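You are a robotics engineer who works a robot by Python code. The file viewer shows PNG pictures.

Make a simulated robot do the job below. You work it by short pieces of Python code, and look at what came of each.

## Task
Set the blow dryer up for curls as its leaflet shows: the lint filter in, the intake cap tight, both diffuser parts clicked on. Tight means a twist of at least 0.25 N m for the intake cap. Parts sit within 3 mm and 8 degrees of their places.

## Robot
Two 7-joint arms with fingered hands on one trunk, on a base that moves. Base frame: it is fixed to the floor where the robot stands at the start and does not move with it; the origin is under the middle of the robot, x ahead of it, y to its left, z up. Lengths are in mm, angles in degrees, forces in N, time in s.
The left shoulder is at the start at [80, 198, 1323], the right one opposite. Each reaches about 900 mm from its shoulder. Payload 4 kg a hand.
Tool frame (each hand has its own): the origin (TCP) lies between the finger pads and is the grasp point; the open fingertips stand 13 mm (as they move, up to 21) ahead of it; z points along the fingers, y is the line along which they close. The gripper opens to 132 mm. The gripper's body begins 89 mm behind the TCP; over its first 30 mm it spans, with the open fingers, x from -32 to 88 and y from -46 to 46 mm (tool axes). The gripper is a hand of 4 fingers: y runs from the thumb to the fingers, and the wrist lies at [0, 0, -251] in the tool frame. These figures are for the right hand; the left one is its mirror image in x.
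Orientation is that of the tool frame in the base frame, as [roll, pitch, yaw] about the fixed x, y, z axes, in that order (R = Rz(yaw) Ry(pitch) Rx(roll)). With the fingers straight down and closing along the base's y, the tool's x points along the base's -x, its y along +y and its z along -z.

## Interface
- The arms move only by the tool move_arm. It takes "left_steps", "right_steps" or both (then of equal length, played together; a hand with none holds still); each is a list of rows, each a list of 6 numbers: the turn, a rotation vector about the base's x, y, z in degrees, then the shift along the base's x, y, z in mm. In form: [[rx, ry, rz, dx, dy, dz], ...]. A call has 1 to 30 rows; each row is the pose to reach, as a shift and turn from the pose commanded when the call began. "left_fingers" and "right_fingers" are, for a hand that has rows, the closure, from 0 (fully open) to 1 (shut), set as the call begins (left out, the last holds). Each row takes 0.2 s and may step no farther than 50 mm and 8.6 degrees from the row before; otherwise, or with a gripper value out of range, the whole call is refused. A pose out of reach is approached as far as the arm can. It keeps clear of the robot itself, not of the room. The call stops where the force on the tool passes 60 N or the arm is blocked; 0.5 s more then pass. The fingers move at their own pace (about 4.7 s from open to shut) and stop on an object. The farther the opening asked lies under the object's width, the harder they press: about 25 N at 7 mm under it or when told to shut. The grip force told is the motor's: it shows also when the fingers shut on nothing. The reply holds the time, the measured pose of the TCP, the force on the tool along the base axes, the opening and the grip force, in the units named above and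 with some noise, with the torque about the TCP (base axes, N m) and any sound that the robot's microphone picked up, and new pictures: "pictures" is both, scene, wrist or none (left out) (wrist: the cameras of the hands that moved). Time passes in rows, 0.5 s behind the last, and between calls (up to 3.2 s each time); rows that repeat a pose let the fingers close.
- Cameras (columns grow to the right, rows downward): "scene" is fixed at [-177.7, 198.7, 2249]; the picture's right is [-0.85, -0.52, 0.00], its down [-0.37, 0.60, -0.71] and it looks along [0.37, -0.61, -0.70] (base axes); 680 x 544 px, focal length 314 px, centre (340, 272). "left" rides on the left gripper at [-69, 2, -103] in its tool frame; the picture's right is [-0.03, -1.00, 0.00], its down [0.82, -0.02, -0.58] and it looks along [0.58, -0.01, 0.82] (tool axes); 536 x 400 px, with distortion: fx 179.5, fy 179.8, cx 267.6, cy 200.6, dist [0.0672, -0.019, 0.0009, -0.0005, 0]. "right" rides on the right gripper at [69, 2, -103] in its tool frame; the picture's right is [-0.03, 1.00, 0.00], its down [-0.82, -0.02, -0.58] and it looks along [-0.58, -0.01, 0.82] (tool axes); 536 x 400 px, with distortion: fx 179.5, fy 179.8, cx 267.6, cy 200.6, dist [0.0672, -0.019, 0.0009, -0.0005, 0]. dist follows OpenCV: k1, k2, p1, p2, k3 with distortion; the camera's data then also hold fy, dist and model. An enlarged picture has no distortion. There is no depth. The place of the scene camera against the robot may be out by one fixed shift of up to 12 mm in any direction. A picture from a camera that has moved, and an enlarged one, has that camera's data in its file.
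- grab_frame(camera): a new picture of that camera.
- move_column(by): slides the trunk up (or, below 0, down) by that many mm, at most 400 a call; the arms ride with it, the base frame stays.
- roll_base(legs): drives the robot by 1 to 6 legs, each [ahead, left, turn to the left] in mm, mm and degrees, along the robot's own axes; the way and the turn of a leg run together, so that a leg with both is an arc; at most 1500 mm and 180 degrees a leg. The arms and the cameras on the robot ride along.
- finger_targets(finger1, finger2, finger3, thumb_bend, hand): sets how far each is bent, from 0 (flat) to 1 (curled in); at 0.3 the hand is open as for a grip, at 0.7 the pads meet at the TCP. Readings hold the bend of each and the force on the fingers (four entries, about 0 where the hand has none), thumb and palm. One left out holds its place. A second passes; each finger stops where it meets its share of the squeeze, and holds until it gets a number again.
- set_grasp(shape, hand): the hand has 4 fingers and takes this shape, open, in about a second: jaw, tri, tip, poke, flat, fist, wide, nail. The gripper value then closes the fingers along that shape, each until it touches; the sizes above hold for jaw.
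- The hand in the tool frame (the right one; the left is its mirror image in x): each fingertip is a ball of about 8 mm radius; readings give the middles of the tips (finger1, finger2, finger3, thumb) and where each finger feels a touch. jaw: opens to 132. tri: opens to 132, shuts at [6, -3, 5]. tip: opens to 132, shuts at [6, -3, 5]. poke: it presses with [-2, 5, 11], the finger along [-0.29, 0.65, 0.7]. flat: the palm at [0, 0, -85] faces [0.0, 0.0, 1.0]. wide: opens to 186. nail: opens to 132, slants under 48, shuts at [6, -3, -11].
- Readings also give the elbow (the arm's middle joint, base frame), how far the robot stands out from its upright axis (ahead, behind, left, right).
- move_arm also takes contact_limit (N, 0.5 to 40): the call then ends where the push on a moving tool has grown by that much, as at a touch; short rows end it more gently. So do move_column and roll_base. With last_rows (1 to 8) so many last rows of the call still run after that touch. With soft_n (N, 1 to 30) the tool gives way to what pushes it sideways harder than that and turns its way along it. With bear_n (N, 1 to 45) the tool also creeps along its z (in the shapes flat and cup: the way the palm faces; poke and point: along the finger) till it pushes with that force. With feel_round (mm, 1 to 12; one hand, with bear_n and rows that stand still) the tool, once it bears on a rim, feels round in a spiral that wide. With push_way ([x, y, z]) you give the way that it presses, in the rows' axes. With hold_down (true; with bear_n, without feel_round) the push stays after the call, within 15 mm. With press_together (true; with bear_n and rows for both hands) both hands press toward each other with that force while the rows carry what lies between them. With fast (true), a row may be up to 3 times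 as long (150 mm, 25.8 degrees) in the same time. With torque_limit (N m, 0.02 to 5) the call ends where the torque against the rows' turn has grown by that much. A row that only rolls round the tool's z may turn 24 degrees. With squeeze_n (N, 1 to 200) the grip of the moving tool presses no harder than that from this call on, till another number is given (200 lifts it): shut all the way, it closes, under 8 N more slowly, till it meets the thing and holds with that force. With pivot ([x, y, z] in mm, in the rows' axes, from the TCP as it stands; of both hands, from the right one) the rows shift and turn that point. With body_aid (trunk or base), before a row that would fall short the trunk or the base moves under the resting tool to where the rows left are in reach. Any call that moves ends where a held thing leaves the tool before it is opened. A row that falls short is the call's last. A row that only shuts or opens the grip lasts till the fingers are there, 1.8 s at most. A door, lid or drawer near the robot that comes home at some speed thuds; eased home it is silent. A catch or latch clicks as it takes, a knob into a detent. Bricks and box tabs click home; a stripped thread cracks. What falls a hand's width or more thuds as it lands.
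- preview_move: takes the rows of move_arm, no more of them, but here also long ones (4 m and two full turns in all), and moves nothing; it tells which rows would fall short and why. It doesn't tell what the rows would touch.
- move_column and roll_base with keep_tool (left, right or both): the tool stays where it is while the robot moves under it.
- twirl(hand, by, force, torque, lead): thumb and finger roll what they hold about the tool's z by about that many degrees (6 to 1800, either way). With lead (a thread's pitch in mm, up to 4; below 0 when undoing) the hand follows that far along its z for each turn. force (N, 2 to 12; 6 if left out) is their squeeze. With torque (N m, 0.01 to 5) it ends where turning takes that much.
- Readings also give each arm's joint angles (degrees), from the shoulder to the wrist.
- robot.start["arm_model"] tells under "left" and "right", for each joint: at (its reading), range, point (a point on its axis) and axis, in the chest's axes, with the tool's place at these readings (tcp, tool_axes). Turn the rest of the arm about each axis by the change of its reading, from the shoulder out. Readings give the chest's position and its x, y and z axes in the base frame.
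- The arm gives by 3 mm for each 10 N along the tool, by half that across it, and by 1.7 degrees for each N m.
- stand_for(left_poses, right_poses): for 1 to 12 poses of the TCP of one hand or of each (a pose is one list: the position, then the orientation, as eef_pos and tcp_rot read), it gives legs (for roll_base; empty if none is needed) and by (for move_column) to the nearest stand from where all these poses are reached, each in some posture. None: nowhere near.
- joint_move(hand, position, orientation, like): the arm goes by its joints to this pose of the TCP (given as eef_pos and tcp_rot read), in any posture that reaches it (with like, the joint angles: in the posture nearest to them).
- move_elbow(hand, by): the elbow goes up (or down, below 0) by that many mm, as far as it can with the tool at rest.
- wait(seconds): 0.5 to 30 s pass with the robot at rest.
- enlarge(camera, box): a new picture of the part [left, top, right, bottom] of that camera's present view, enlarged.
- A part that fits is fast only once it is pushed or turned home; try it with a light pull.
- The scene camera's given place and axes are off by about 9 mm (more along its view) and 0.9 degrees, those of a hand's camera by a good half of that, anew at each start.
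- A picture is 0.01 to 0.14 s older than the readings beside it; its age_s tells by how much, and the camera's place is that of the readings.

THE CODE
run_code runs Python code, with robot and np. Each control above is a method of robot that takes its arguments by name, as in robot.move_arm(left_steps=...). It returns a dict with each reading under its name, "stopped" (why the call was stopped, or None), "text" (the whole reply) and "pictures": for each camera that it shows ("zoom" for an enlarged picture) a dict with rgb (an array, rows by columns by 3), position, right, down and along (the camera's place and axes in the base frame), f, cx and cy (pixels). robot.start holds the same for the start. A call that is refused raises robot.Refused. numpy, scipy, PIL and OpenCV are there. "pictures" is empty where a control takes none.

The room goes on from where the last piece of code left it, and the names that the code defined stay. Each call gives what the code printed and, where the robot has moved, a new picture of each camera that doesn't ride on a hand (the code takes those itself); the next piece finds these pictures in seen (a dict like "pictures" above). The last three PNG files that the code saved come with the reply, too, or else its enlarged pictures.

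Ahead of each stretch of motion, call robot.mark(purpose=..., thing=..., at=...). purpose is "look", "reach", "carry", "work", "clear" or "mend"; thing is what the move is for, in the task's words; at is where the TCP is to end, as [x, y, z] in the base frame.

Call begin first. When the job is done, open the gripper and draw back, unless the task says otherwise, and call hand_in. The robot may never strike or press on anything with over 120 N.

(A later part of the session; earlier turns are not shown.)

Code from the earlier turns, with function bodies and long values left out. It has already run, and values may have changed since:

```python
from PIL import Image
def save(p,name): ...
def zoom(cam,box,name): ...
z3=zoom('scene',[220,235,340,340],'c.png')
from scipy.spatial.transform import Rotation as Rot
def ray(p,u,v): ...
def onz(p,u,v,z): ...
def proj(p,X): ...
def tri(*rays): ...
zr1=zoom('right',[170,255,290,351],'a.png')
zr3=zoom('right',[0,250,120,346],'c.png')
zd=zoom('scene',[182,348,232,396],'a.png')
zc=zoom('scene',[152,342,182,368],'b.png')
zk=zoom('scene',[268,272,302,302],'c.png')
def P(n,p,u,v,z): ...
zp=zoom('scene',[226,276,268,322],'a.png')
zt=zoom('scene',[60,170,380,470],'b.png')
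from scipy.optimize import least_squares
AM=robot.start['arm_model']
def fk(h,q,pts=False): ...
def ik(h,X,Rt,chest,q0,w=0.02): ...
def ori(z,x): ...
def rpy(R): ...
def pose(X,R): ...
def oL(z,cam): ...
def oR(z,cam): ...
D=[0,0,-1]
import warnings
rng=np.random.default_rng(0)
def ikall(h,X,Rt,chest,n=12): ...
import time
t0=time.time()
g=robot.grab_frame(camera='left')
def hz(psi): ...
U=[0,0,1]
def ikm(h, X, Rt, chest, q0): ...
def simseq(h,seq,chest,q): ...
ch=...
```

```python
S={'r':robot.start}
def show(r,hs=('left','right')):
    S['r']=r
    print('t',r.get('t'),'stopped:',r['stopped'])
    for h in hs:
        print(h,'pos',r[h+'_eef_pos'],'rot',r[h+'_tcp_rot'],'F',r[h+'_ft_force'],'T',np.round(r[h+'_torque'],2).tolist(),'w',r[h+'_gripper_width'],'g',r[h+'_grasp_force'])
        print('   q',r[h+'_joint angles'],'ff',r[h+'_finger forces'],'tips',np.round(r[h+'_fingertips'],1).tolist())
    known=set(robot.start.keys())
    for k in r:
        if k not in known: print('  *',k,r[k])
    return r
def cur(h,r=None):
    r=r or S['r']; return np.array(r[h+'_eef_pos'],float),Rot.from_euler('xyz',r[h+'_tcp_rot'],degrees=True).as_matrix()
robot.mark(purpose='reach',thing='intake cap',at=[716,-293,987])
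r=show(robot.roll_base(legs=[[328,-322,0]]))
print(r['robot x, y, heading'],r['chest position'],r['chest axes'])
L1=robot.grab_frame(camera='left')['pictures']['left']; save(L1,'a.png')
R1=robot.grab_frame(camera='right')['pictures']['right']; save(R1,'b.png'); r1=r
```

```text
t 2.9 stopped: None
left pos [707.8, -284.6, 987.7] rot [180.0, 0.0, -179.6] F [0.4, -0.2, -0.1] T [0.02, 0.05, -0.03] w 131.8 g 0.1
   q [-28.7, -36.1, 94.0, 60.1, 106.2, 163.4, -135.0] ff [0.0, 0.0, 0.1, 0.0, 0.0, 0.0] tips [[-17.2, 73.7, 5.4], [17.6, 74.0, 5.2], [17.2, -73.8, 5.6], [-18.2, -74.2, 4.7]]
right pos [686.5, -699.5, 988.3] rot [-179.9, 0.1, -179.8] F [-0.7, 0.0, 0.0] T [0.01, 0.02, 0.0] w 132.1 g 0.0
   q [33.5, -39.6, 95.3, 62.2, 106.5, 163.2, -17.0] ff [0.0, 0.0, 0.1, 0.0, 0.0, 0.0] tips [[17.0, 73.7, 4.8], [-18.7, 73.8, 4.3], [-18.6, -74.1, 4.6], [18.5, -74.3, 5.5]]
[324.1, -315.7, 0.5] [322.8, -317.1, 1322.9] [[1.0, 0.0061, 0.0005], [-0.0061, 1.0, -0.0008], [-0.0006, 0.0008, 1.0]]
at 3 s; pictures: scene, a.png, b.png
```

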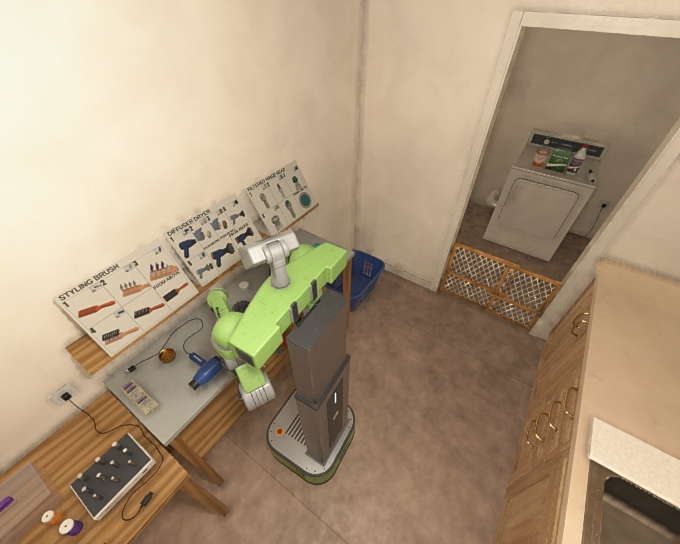

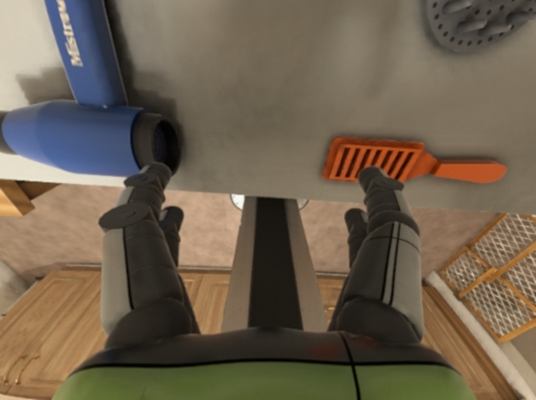

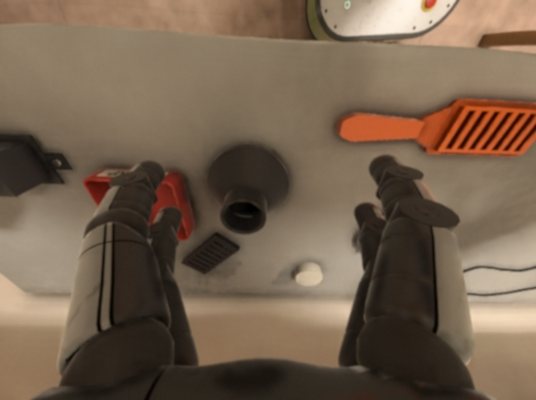

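```python
def zoom2(cam,box,name,s=2):
    p=robot.enlarge(camera=cam,box=[int(b) for b in box])['pictures']['zoom']
    p=dict(p); im=Image.fromarray(np.asarray(p['rgb']).astype(np.uint8)); im=im.resize((im.width*s,im.height*s),Image.BICUBIC)
    p['rgb']=np.asarray(im); p['f']*=s; p['cx']*=s; p['cy']*=s
    if name: im.save(name)
    return p
l1a=zoom2('left',[0,60,200,210],'a.png')
l1b=zoom2('left',[315,90,515,240],'b.png')
r1a=zoom2('right',[330,60,536,214],'c.png')
for p in (l1a,l1b,r1a): print({k:v for k,v in p.items() if k!='rgb'},p['rgb'].shape)
```

```text
{'position': array([ 776.5, -282. , 1091.5]), 'right': array([ 0., -1.,  0.]), 'down': array([-0.8, -0. ,  0.6]), 'along': array([-0.6, -0. , -0.8]), 'f': 980.8, 'cx': 1411.6, 'cy': 740.4, 'age_s': 0.034} (792, 1072, 3)
{'position': array([ 776.5, -282. , 1091.5]), 'right': array([ 0., -1.,  0.]), 'down': array([-0.8, -0. ,  0.6]), 'along': array([-0.6, -0. , -0.8]), 'f': 966.6, 'cx': -220.8, 'cy': 580.8, 'age_s': 0.034} (792, 1072, 3)
{'position': array([ 618.2, -697.2, 1091.5]), 'right': array([ 0.,  1., -0.]), 'down': array([ 0.8, -0. ,  0.6]), 'along': array([ 0.6, -0. , -0.8]), 'f': 953.4, 'cx': -308.8, 'cy': 720.6, 'age_s': 0.052} (792, 1072, 3)
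at 3 s; pictures: a.png, b.png, c.png
```

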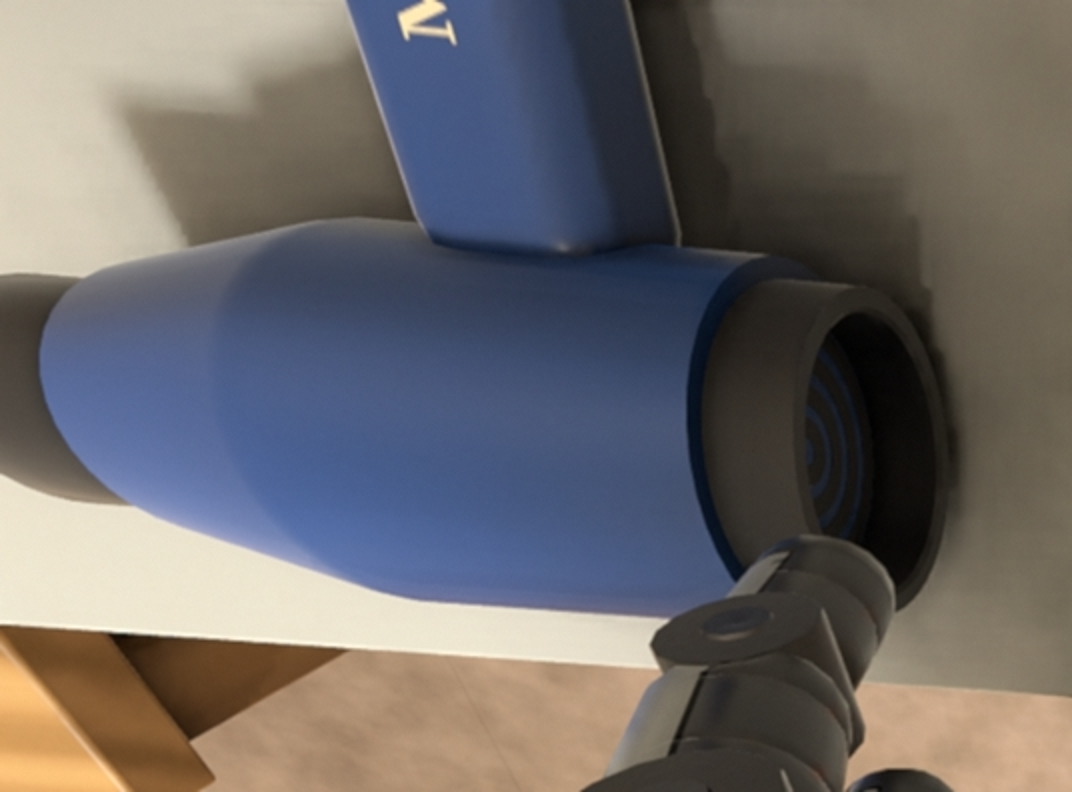

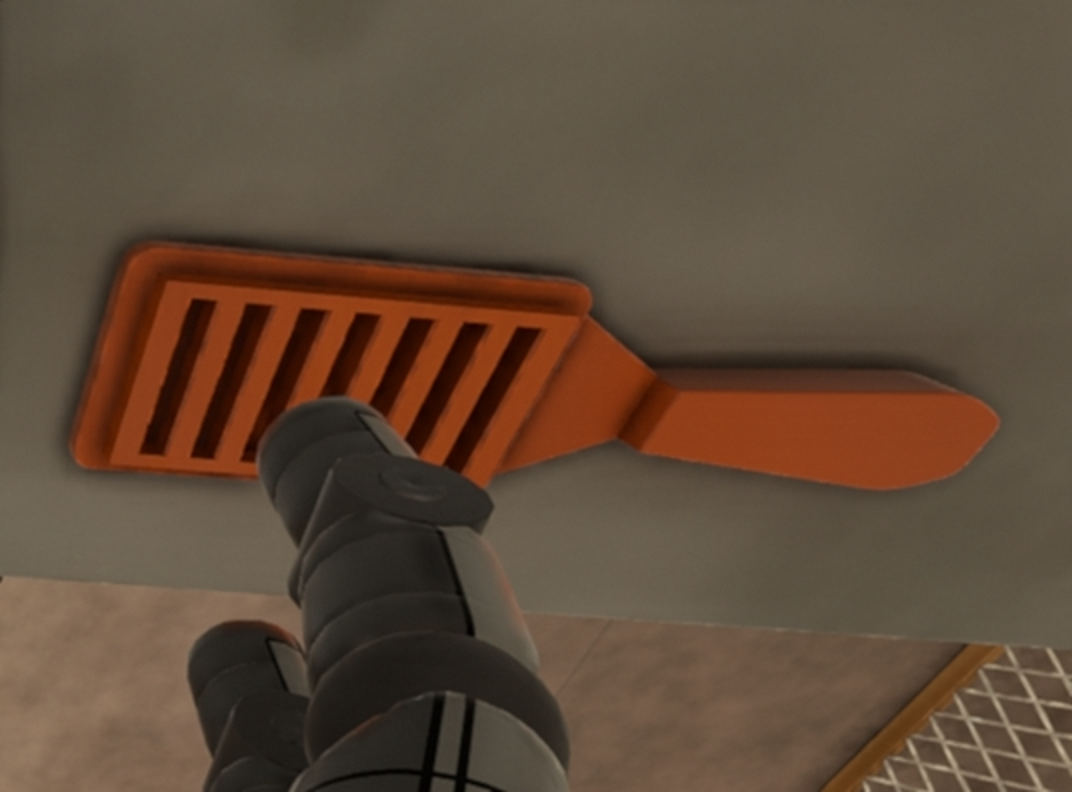

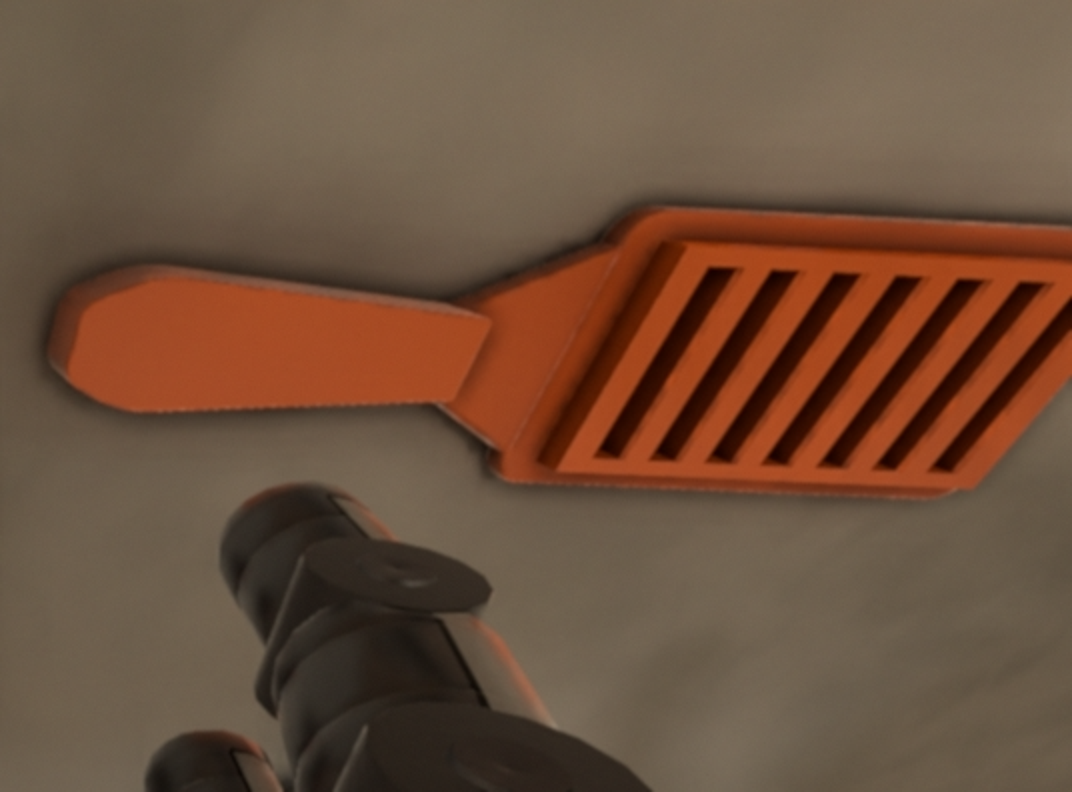

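```python
r1b=zoom2('right',[180,135,320,240],'a.png')
r1c=zoom2('right',[270,245,350,305],'b.png')
l1c=zoom2('left',[100,95,210,180],'c.png')
r1d=zoom2('right',[0,110,140,215],None)
```

```text
at 3 s; pictures: a.png, b.png, c.png
```

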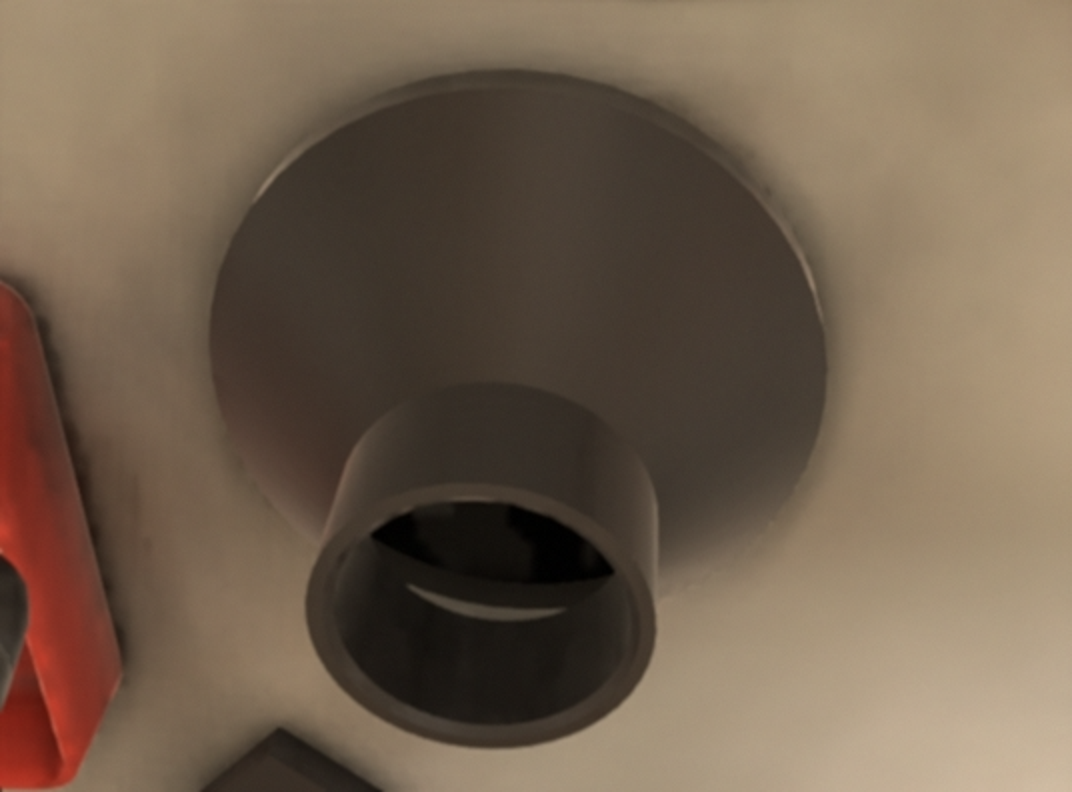

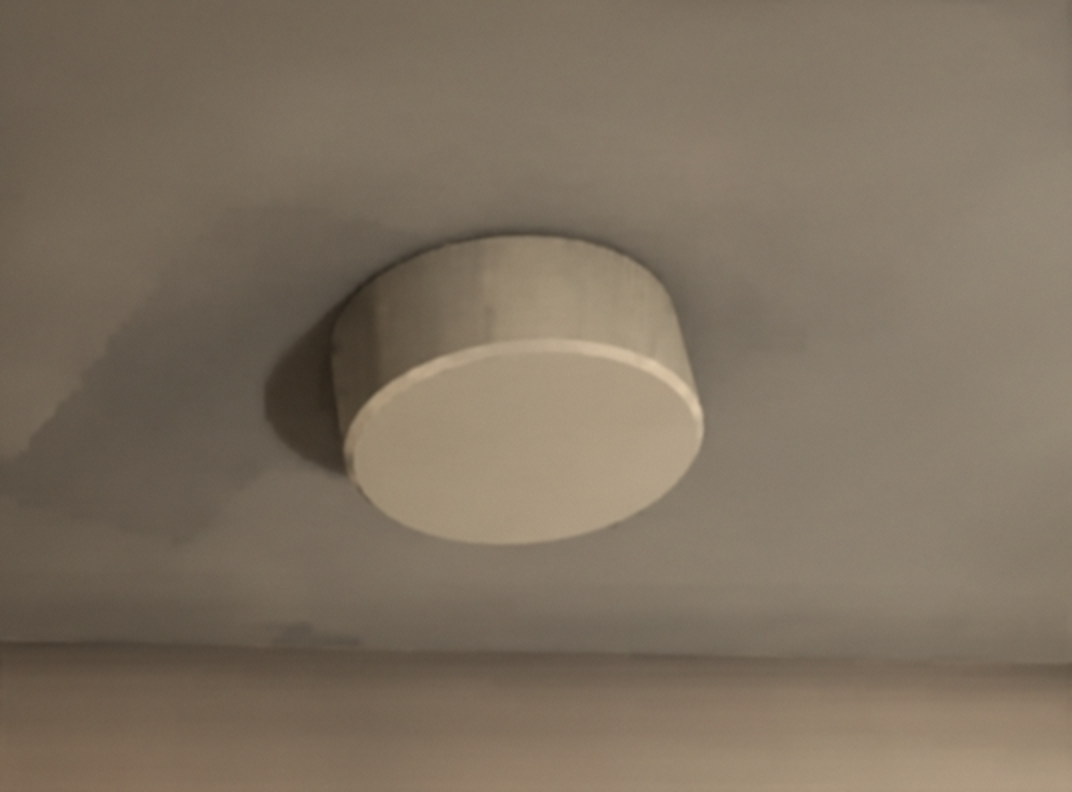

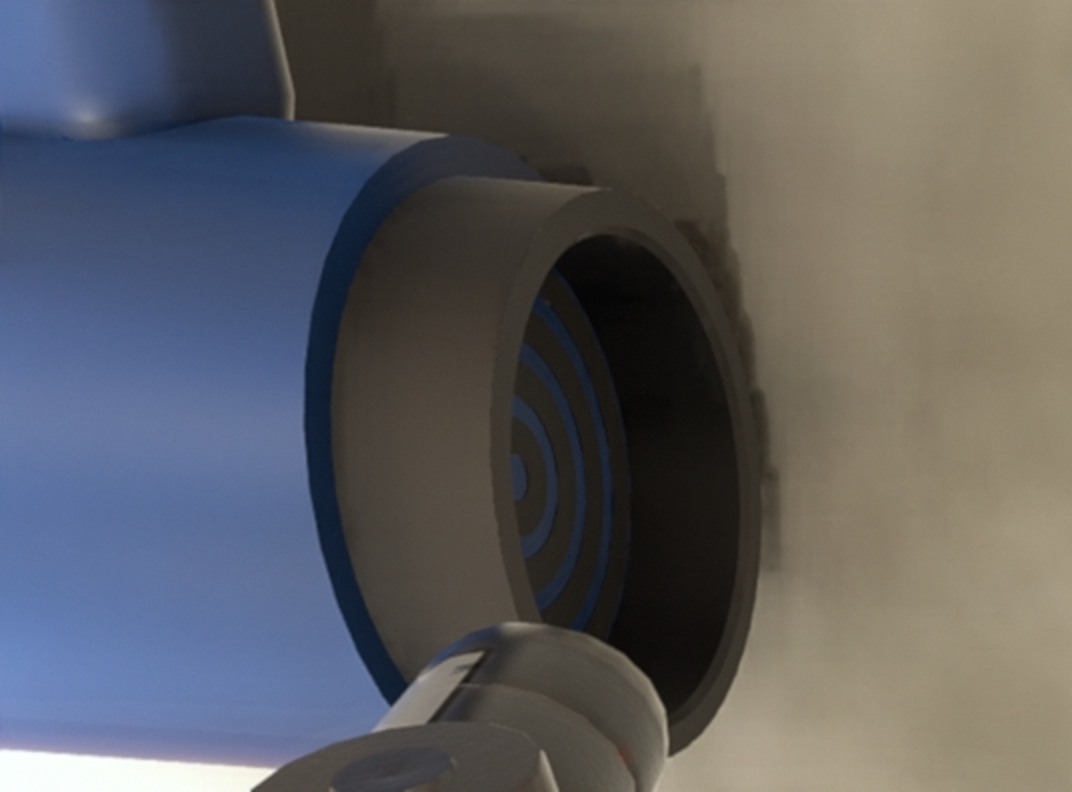

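```python
print(tri(ray(l1b,680,392),ray(r1a,449,401)),tri(ray(l1b,640,451),ray(r1a,491,320)),tri(ray(l1b,546,330),ray(r1a,592,457)),tri(ray(l1b,583,319),ray(r1a,556,470)),tri(ray(l1b,192,299),ray(r1a,955,472)))
boxes=[[110,145,190,235],[340,145,420,235]]
ft={}
for h in ('left','right'):
    ps=[zoom2(h,b,None) for b in boxes]; ft[h]=ps
    Image.fromarray(np.hstack([p['rgb'][:,200:900] for p in ps])).save('a.png' if h=='left' else 'b.png')
```

```text
(array([ 685.9, -517.1,  862.9]), [5.3, 5.3]) (array([ 668.5, -515.5,  862.8]), [4.6, 4.6]) (array([ 700.7, -475.4,  862.2]), [5.2, 5.2]) (array([ 703.7, -482.9,  862.5]), [5.2, 5.2]) (array([ 706.1, -385. ,  864. ]), [5.0, 5.0])
at 3 s; pictures: a.png, b.png
```

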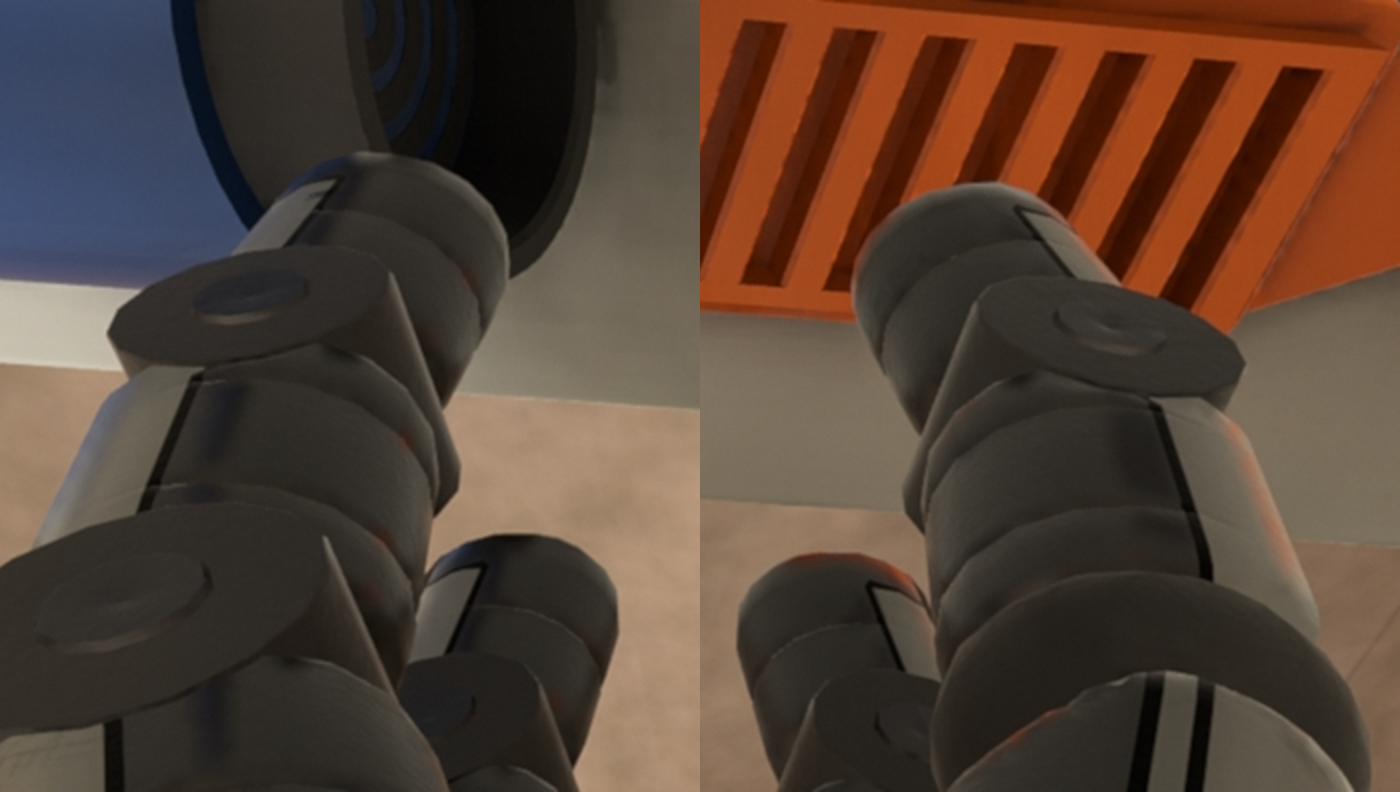

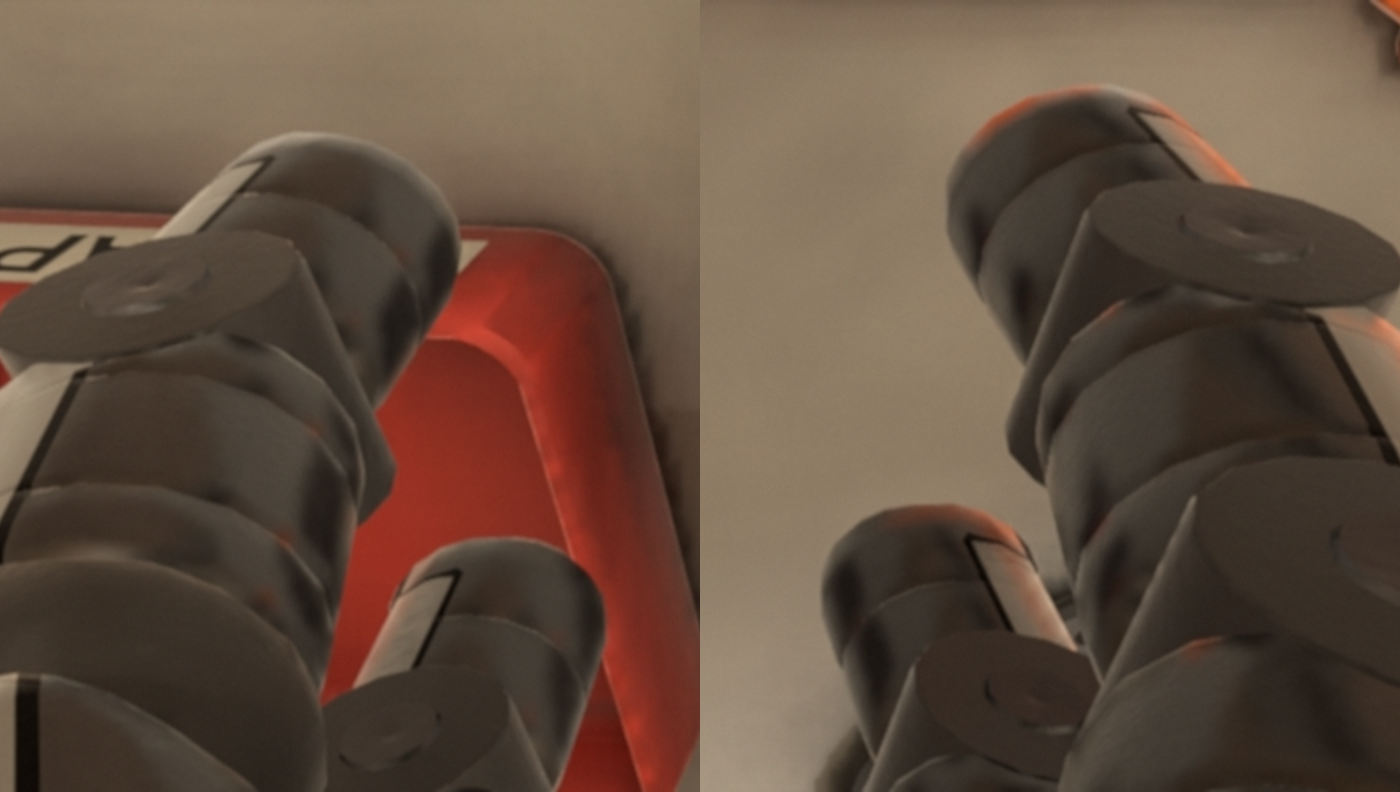

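```python
CAL={k:np.zeros(6) for k in ('left','right','scene')}
def fix(p,cam,cal=None):
    c=(cal or CAL)[cam]; q=dict(p)
    Rc=np.stack([p['right'],p['down'],p['along']],1)
    q['position']=np.array(p['position'])+Rc@c[:3]
    Rn=Rc@Rot.from_rotvec(np.radians(c[3:])).as_matrix()
    q['right'],q['down'],q['along']=Rn.T; return q
tipobs=[('left',0,[-18,74,5],[(300,178),(340,155),(380,152),(430,165),(470,185),(497,215),(510,255),(505,290)]),
('left',0,[18,74,5],[(440,555),(480,537),(525,533),(570,547),(605,575),(618,610),(615,645)]),
('left',1,[-18,-74,5],[(1040,195),(995,182),(950,186),(905,203),(870,235),(853,280),(857,320)]),
('left',1,[18,-74,5],[(915,580),(880,558),(835,552),(790,558),(755,585),(738,625),(742,665)]),
('right',0,[18,-74,5],[(245,155),(290,132),(335,135),(385,152),(430,182),(455,215),(461,255)]),
('right',0,[-18,-74,5],[(410,575),(440,548),(490,537),(540,541),(580,565),(603,600),(605,640)]),
('right',1,[18,74,5],[(1150,95),(1105,84),(1060,88),(1010,107),(970,138),(948,180),(950,230)]),
('right',1,[-18,74,5],[(1020,535),(985,510),(935,502),(880,512),(840,540),(822,585),(826,625)])]
tracks=[[('left',l1b,680,392),('right',r1a,449,401),('right',zr1,184,137)],
[('left',l1b,640,451),('right',r1a,491,320),('right',zr1,179,119)],
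[('left',l1b,546,330),('right',r1a,592,457)],[('left',l1b,583,319),('right',r1a,556,470),('right',zr1,253,152)],
[('left',l1b,192,299),('right',r1a,955,472)],[('left',l1b,166,281),('right',r1a,972,489),('right',zr1,446,155)],
[('left',l1b,110,466),('right',zr1,450,104)],
[('right',r1c,524,441),('right',zr1,143,357),('scene',zp,302,104)],
[('right',r1b,481,612),('scene',zk,315,160)],
[('right',R1,57,163),('right',zr3,97,188),('scene',z3,514,163)],
[('left',l1a,455,44),('scene',zd,277,143)],
]
def bundle():
    X0=[tri(*[ray(p,u,v) for c,p,u,v in t])[0] for t in tracks]
    def f(x):
        cal={'left':x[0:6],'right':x[6:12],'scene':x[12:18]}; rad=x[18]; dz=x[19]; res=[]
        for h,i,c,pts in tipobs:
            p=fix(ft[h][i],h,cal); X,R=cur(h,r1); C=X+R@(np.array(c)+[0,0,dz])
            for u,v in pts:
                o,d=ray(p,u+200-700*i,v); res.append((np.linalg.norm(np.cross(C-o,d))-rad)/0.5)
        for k,t in enumerate(tracks):
            X=x[20+3*k:23+3*k]
            for c,p,u,v in t:
                o,d=ray(fix(p,c,cal),u,v); res+=list(np.cross(X-o,d)/(1.5 if c=='scene' or np.linalg.norm(X-o)>400 else 0.7))
        res+=list(x[0:3]/4)+list(x[3:6]/.5)+list(x[6:9]/4)+list(x[9:12]/.5)+list(x[12:15]/12)+list(x[15:18]/.9)+[dz/1.0]
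        return np.array(res)
    s=least_squares(f,np.r_[np.zeros(18),8,0,np.ravel(X0)],loss='soft_l1')
    x=s.x; CAL.update(left=x[0:6],right=x[6:12],scene=x[12:18])
    print({k:np.round(v,2).tolist() for k,v in CAL.items()},x[18:20],'rms',np.sqrt(np.mean(s.fun**2)))
    for k,t in enumerate(tracks): print(tri(*[ray(fix(p,c),u,v) for c,p,u,v in t]))
    return s
s=bundle(); print(s.fun[:57]*.5)
```

```text
{'left': [1.56, -3.55, -8.07, 0.58, 0.18, 0.51], 'right': [-0.15, -2.56, 1.07, 0.16, -0.12, 0.07], 'scene': [4.82, 1.45, -18.84, 0.26, 0.63, 0.26]} [ 8.5 -0. ] rms 0.43315099434302573
(array([ 687.9, -522.3,  863.4]), [0.1, 0.2, 0.2])
(array([ 670.4, -521. ,  863.5]), [0.3, 0.4, 0.2])
(array([ 702.9, -480.4,  862.1]), [0.0, 0.0])
(array([ 705.8, -488.2,  862.3]), [0.2, 0.3, 0.3])
(array([ 708.6, -389.1,  861.8]), [0.1, 0.1])
(array([ 712.9, -382.2,  861.7]), [0.6, 0.4, 0.7])
(array([ 662.2, -379.7,  862.1]), [0.6, 0.6])
(array([ 980. , -615.3,  865.8]), [1.7, 2.9, 1.4])
(array([ 754.2, -729.6,  926.5]), [0.6, 0.6])
(array([ 715.1, -980. ,  853.9]), [0.8, 0.4, 0.4])
(array([ 782.1, -122. ,  889.5]), [0.1, 0.1])
[-0.2  0.2  0.1  0.   0.3  0.3  0.1 -0.2  0.1 -0.2 -0.3 -0.3  0.   0.1
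  0.1  0.1  0.1  0.1  0.2  0.2  0.  -0.2 -0.  -0.2 -0.5 -0.1 -0.   0.
  0.1 -0.1  0.4  0.1 -0.1  0.   0.1 -0.2 -0.3 -0.1 -0.3 -0.   0.1  0.2
  0.1  0.1  0.2  0.1  0.2  0.3  0.1 -0.5 -0.2 -0.1 -0.4 -0.2  0.1  0.1
  0.1]
at 3 s; pictures: none, as the robot has not moved
```

```python
def rres(p,pts,C,n,rad):
    out=[]
    for u,v in pts:
        o,d=ray(p,u,v); t=((C-o)@n)/(d@n); Y=o+t*d-C; e=np.linalg.norm(Y)-rad
        tg=np.cross(n,Y/np.linalg.norm(Y)); m=np.cross(d,tg); m/=np.linalg.norm(m)
        out.append(e*abs(m@Y/np.linalg.norm(Y)))
    return out
def lres(p,pts,C,n,rad):
    out=[]
    for u,v in pts:
        o,d=ray(p,u,v); m=np.cross(d,n); m/=np.linalg.norm(m); out.append(abs((C-o)@m)-rad)
    return out
Z=np.array([0,0,1.])
pc=fix(r1b,'right'); sk=fix(zk,'scene')
def f(x):
    cx,cy,T,rb,zt,ro,ri,zc_,hr=x
    return rres(pc,[(300,145),(400,88),(510,69),(620,90),(700,130)],np.array([cx,cy,T]),Z,rb)+rres(pc,[(209,335),(222,420),(827,370),(510,85),(800,480)],np.array([cx,cy,T+hr]),Z,rb)+\
    rres(pc,[(306,605),(340,680),(420,735),(495,748),(600,715),(656,630),(480,484)],np.array([cx,cy,zt]),Z,ro)+rres(pc,[(334,610),(490,724),(634,625),(480,501)],np.array([cx,cy,zt-1]),Z,ri)+rres(pc,[(400,403),(490,382),(590,412)],np.array([cx,cy,zc_]),Z,ro)+\
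    rres(sk,[(241,170),(320,109),(390,152),(305,209)],np.array([cx,cy,zt]),Z,ro)+rres(sk,[(179,310),(498,280),(335,411),(215,228),(450,205)],np.array([cx,cy,T+hr]),Z,rb)+rres(sk,[(325,426),(230,402),(440,393)],np.array([cx,cy,T]),Z,rb)
s=least_squares(f,[754,-729,848,58,926,26,22,898,6]);print('cone',s.x,np.std(s.fun)); CONE=s.x
pf=fix(r1c,'right'); sf=fix(zp,'scene')
def f(x):
    cx,cy,T,rr,zt=x
    return rres(pf,[(343,455),(400,520),(500,545),(620,520),(704,425),(540,341),(420,368),(650,362)],np.array([cx,cy,zt]),Z,rr)+rres(pf,[(380,276),(450,244),(530,234),(610,248),(660,282)],np.array([cx,cy,T]),Z,rr)+\
    rres(sf,[(246,115),(310,63),(360,97),(298,144)],np.array([cx,cy,zt]),Z,rr)+rres(sf,[(300,169),(345,153),(265,160)],np.array([cx,cy,T]),Z,rr)
s=least_squares(f,[980,-615,848,28,866]);print('filter',s.x,np.std(s.fun)); FIL=s.x
sc=fix(zc,'scene')
def f(x):
    cx,cy,rr,zt,ri=x;T=847
    return rres(sc,[(198,305),(225,240),(290,182),(380,156),(440,178),(460,225),(420,312),(350,360),(280,377),(215,350)],np.array([cx,cy,zt]),Z,rr)+rres(sc,[(260,405),(320,413),(400,388),(460,335),(488,270)],np.array([cx,cy,T]),Z,rr)+rres(sc,[(210,305),(375,168),(450,225),(280,366)],np.array([cx,cy,zt]),Z,ri)
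s=least_squares(f,[980,-46,38,870,34]);print('cap',s.x,np.std(s.fun)); CAP=s.x
pa=fix(l1a,'left'); pb=fix(l1c,'left'); sd=fix(zd,'scene')
def f(x):
    C=x[:3]; n=np.array([x[3],1,x[4]]); n/=np.linalg.norm(n); rc,ri,Rb,s1,s2,s3,r3,s4,r4,dep=x[5:]
    return rres(pb,[(491,430),(505,310),(545,222),(610,188),(690,250),(745,400),(760,540),(740,665),(690,740),(505,570)],C,n,rc)+rres(pb,[(511,430),(530,310),(610,234),(700,330),(739,520),(710,670),(530,590)],C+n*.7,n,ri)+\
     rres(pb,[(304,420),(325,265),(380,170),(320,545),(370,670)],C+n*s1,n,Rb)+rres(pb,[(331,420),(350,290),(400,205),(350,560)],C+n*s1,n,rc)+rres(pb,[(590,325),(620,410),(630,500),(620,600)],C+n*dep,n,ri)+\
     lres(pa,[(380,218),(720,251),(430,600),(690,616)],C,n,Rb)+rres(pa,[(250,256),(216,350),(225,440),(280,525)],C+n*s2,n,Rb)+rres(pa,[(70,290),(40,360),(55,430),(100,485)],C+n*s3,n,r3)+lres(pa,[(30,273),(110,503)],C,n,r4)+\
     lres(sd,[(380,116),(500,253),(400,352),(260,229)],C,n,Rb)+lres(sd,[(150,381),(230,459)],C,n,r4)+rres(sd,[(470,98),(510,133),(540,176)],C,n,rc)+rres(sd,[(440,122),(480,160),(510,200)],C+n*s1,n,Rb)+rres(sd,[(200,357),(235,392),(258,422)],C+n*s3,n,r3)+rres(sd,[(127,412),(140,445),(175,476),(200,483),(165,440)],C+n*s4,n,r4)
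s=least_squares(f,[715,-175,885,0,0,33,28,38,16,95,137,26,165,21,15]);print('dryer',s.x,np.degrees(s.x[3:5]),np.std(s.fun)); DRY=s.x
l1=fix(L1,'left')
for uv in [(345,0),(420,230),(630,0),(680,230)]: print('handle',onz(pa,*uv,885),onz(pa,*uv,868))
for n_,uv in [('btn1',(216,180)),('btn2',(250,207)),('end',(150,70))]: print(n_,onz(sd,*uv,875))
```

```text
cone [ 754.3 -729.3  847.6   60.3  928.2   26.8   23.   900.1    8.5] 0.4858404038456495
filter [ 979.4 -616.9  847.    28.6  865.9] 0.33353453932558175
cap [971.2 -60.3  38.1 869.8  34.7] 0.3360059802382311
dryer [ 709.7 -171.3  883.2    0.1    0.    34.3   29.2   38.3   16.    95.2
  131.5   31.2  165.8   22.3   15.8] [3.5 0.4] 0.6448766748224045
handle [ 787.8 -103.1  885. ] [788.1 -88.5 868. ]
handle [752.5 -96.7 885. ] [750.  -81.6 868. ]
handle [ 789.1 -151.4  885. ] [ 789.5 -140.8  868. ]
handle [ 753.8 -146.   885. ] [ 751.4 -134.9  868. ]
btn1 [800.8 -99.9 875. ]
btn2 [778.5 -98.7 875. ]
end [ 867.6 -121.6  875. ]
at 3 s; pictures: none, as the robot has not moved
```

```python
T=846.8
st=fix(zt,'scene'); rr1=fix(R1,'right')
for uv in [(60,642),(1000,664)]: print('table back',onz(pf,*uv,T))
for uv in [(131,381),(492,107),(243,497),(585,151)]: print('corner',onz(st,*uv,T))
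for z in (900,950,1000,1050,1100):
    print(z,'shelf back',onz(st,60,322,z),'front',onz(st,101,370,z),'front R',onz(st,520,62,z),'leaflet foot',onz(st,139,335,z),onz(st,300,223,z))
z_=zoom2('right',[150,270,400,400],'a.png')
```

```text
table back [1074.6 -691.1  846.8]
table back [1085.9 -510.9  846.8]
corner [1124.3  175.1  846.8]
corner [ 1011.7 -1284.3   846.8]
corner [637.  206.8 846.8]
corner [  550.6 -1241.6   846.8]
900 shelf back [1405.5  176.7  900. ] front [1169.2  198.4  900. ] front R [ 1052.6 -1557.9   900. ] leaflet foot [1183.1   89.3  900. ] [1131.3 -410.8  900. ]
950 shelf back [1346.9  177.8  950. ] front [1119.3  198.8  950. ] front R [ 1007. -1493.   950.] leaflet foot [1132.6   93.7  950. ] [1082.8 -388.   950. ]
1000 shelf back [1288.3  179.  1000. ] front [1069.4  199.2 1000. ] front R [  961.3 -1428.2  1000. ] leaflet foot [1082.2   98.1 1000. ] [1034.3 -365.3 1000. ]
1050 shelf back [1229.7  180.2 1050. ] front [1019.5  199.5 1050. ] front R [  915.7 -1363.3  1050. ] leaflet foot [1031.8  102.5 1050. ] [ 985.8 -342.5 1050. ]
1100 shelf back [1171.2  181.3 1100. ] front [ 969.6  199.9 1100. ] front R [  870.1 -1298.4  1100. ] leaflet foot [ 981.4  106.8 1100. ] [ 937.2 -319.8 1100. ]
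at 3 s; pictures: a.png
```

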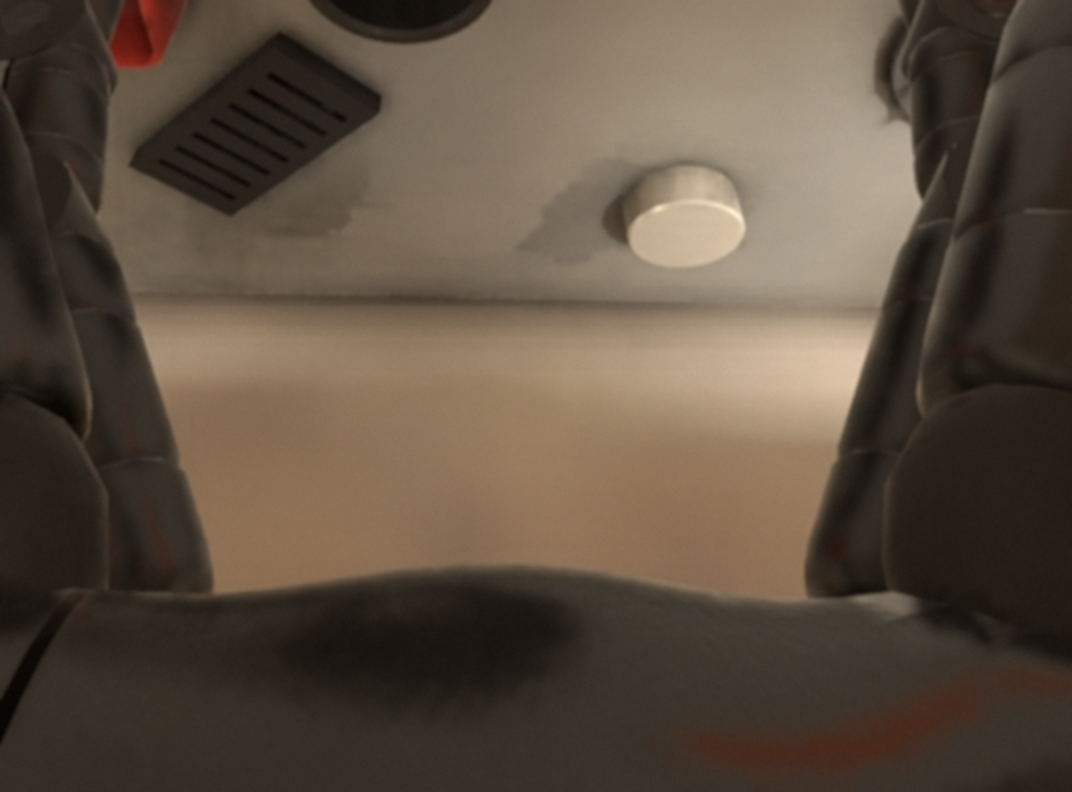

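```python
zw=zoom2('scene',[280,150,450,310],'a.png')
zw2=zoom2('scene',[30,280,180,430],'b.png')
```

```text
at 3 s; pictures: a.png, b.png
```

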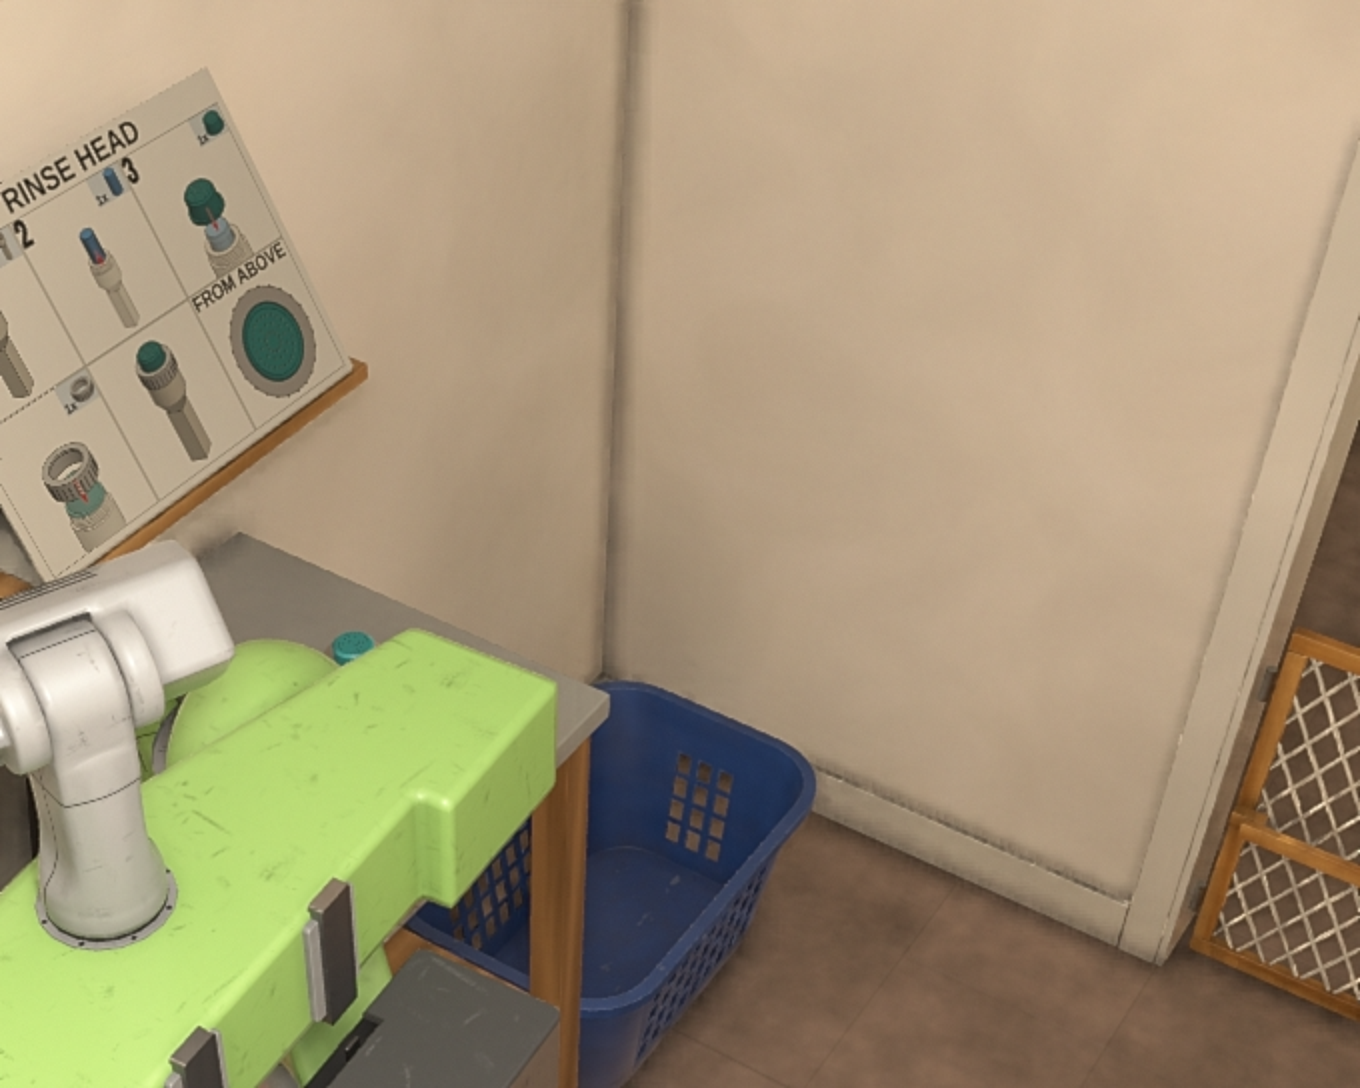

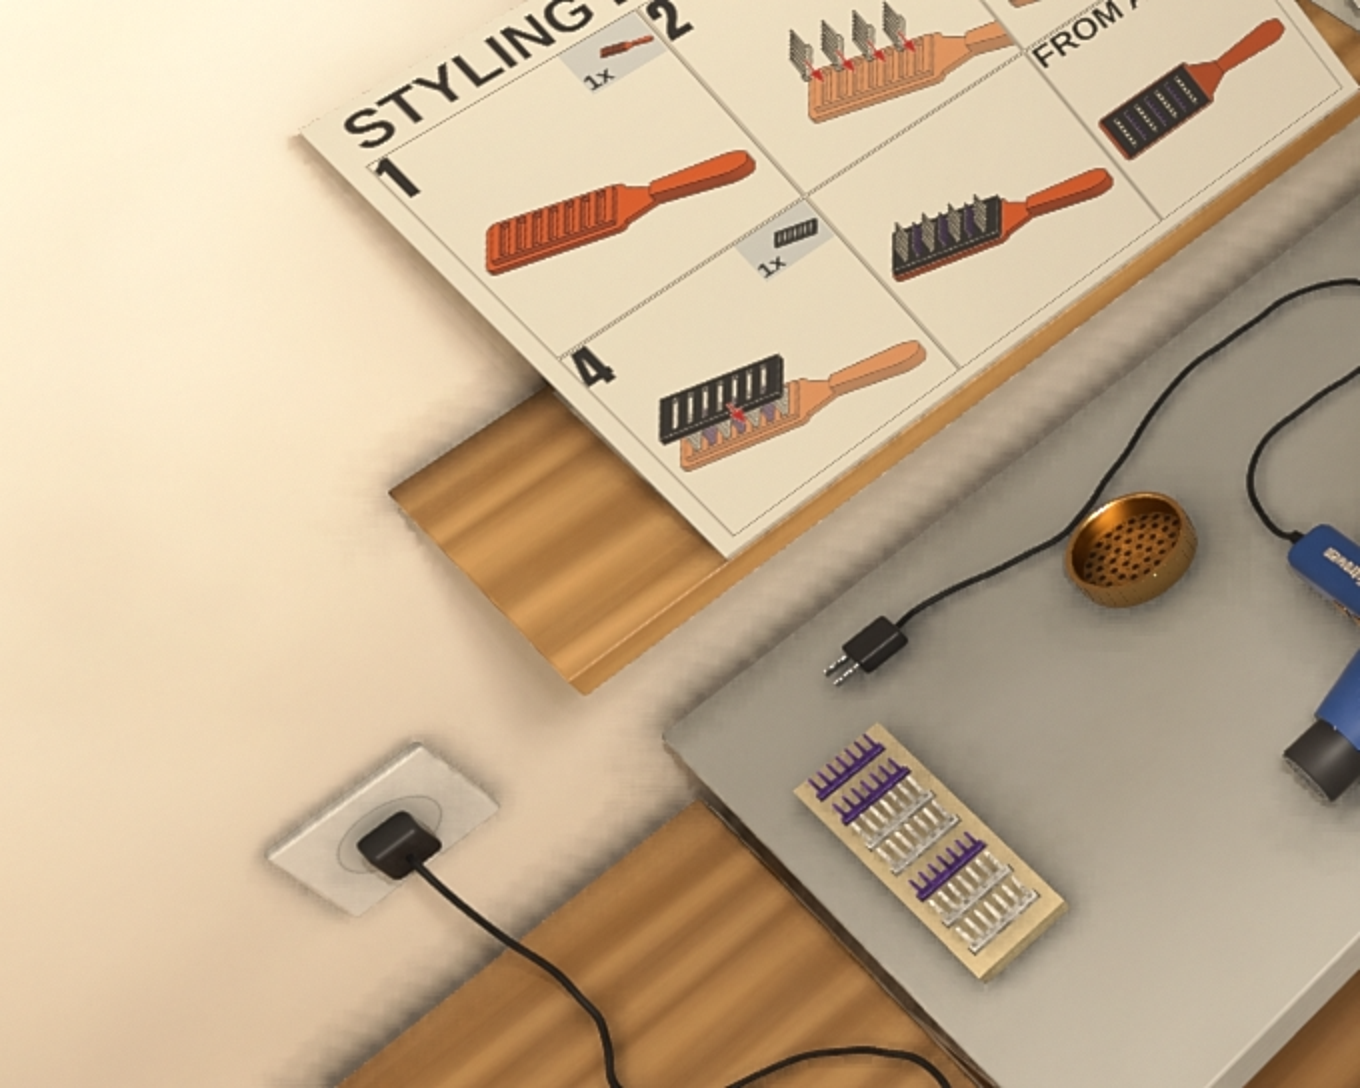

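```python
w1=fix(zw,'scene');w2=fix(zw2,'scene')
a=onz(w1,815,812,0);b=onz(w1,1118,946,0);print(a,b)
for uv in [(605,660),(630,10)]:
    o,d=ray(w1,*uv); M=np.array([d[:2],-(a-b)[:2]]).T; t=np.linalg.solve(M,(b-o)[:2]); print('room corner',(o+t[0]*d))
    e=np.array([np.cos(np.radians(-3.5)),np.sin(np.radians(-3.5))]); M=np.array([d[:2],-e]).T; t=np.linalg.solve(M,(a-o)[:2]); print('room corner',(o+t[0]*d))
print(onz(w1,240,533,T),onz(w2,663,738,T),onz(w1,610,695,T))
nw=np.array([np.cos(np.radians(-3.5)),np.sin(np.radians(-3.5)),0])
for gap in (0,15,30):
    dw=onz(w2,663,738,T)@nw+gap
    o,d=ray(w2,388,491); X=o+d*(dw-o@nw)/(d@nw); print(gap,'shelf back',X,'front top',onz(w2,572,680,X[2]),onz(w1,368,365,X[2]),onz(w2,1357,95,X[2]))
    df=onz(w2,572,680,X[2])@nw; o,d=ray(w2,585,695); print('  front bottom',o+d*(df-o@nw)/(d@nw))
    o,d=ray(w2,300,130); print('  leaflet top',o+d*(dw-o@nw)/(d@nw))
```

```text
[  606.  -2046.4     0. ] [  115.6 -2019.6     0. ]
room corner [  989.2 -2067.4   120.4]
room corner [  990.5 -2069.9   118. ]
room corner [  996.5 -2067.8  1149.4]
room corner [  997.8 -2070.4  1148.1]
[ 1038.7 -1276.7   846.8] [1124.7  185.   846.8] [  558.2 -1249.7   846.8]
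0 shelf back [1124.7  184.4 1141.6] front top [ 923.   195.8 1141.6] [  836.2 -1248.8  1141.6] [ 894.6 -301.3 1141.6]
  front bottom [ 923.   196.9 1127. ]
  leaflet top [1119.4   98.5 1368.4]
15 shelf back [1139.7  184.1 1128.8] front top [ 935.7  195.6 1128.8] [  847.9 -1265.5  1128.8] [ 907.  -307.1 1128.8]
  front bottom [ 935.8  196.8 1114.1]
  leaflet top [1134.4   97.2 1358.2]
30 shelf back [1154.7  183.8 1116. ] front top [ 948.4  195.5 1116. ] [  859.7 -1282.1  1116. ] [ 919.4 -312.9 1116. ]
  front bottom [ 948.5  196.7 1101.1]
  leaflet top [1149.3   96.  1348. ]
at 3 s; pictures: none, as the robot has not moved
```

```python
from PIL import ImageDraw
def chest(r=None):
    r=r or S['r']; return np.array(r['chest position']),np.array(r['chest axes']).T
za=zoom2('scene',[190,270,290,350],None); pz=fix(za,'scene')
im=Image.fromarray(za['rgb']); dr=ImageDraw.Draw(im)
c,Rc=chest(); X,R_,pp=fk('left',r['left_joint angles'],True)
for Pn in list(pp)+[X]:
    W=c+Rc@Pn; u,v=proj(pz,W)[0]; dr.ellipse([u-4,v-4,u+4,v+4],fill='red')
W=c+Rc@pp[5]; u,v=proj(pz,W)[0]; k=pz['f']/((W-pz['position'])@pz['along']); dr.ellipse([u-50*k,v-50*k,u+50*k,v+50*k],outline='red'); print(k,W)
im.save('a.png')
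pz=fix(zt,'scene'); im=Image.fromarray(np.asarray(zt['rgb']).astype(np.uint8)); dr=ImageDraw.Draw(im)
c0,Rc0=chest(robot.start)
for h in AM:
    X,R_,pp=fk(h,AM[h]['at'],True)
    for Pn in list(pp)+[X]:
        W=c0+Rc0@Pn; u,v=proj(pz,W)[0]; dr.ellipse([u-1,v-1,u+1,v+1],fill='red')
    W=c0+Rc0@pp[5]; u,v=proj(pz,W)[0]; k=pz['f']/((W-pz['position'])@pz['along']); dr.ellipse([u-50*k,v-50*k,u+50*k,v+50*k],outline='red')
im.crop((280,220,600,544)).resize((960,972),Image.BICUBIC).save('b.png')
```

```text
3.177226802682731 [ 707.1 -284.  1240.7]
at 3 s; pictures: a.png, b.png
```

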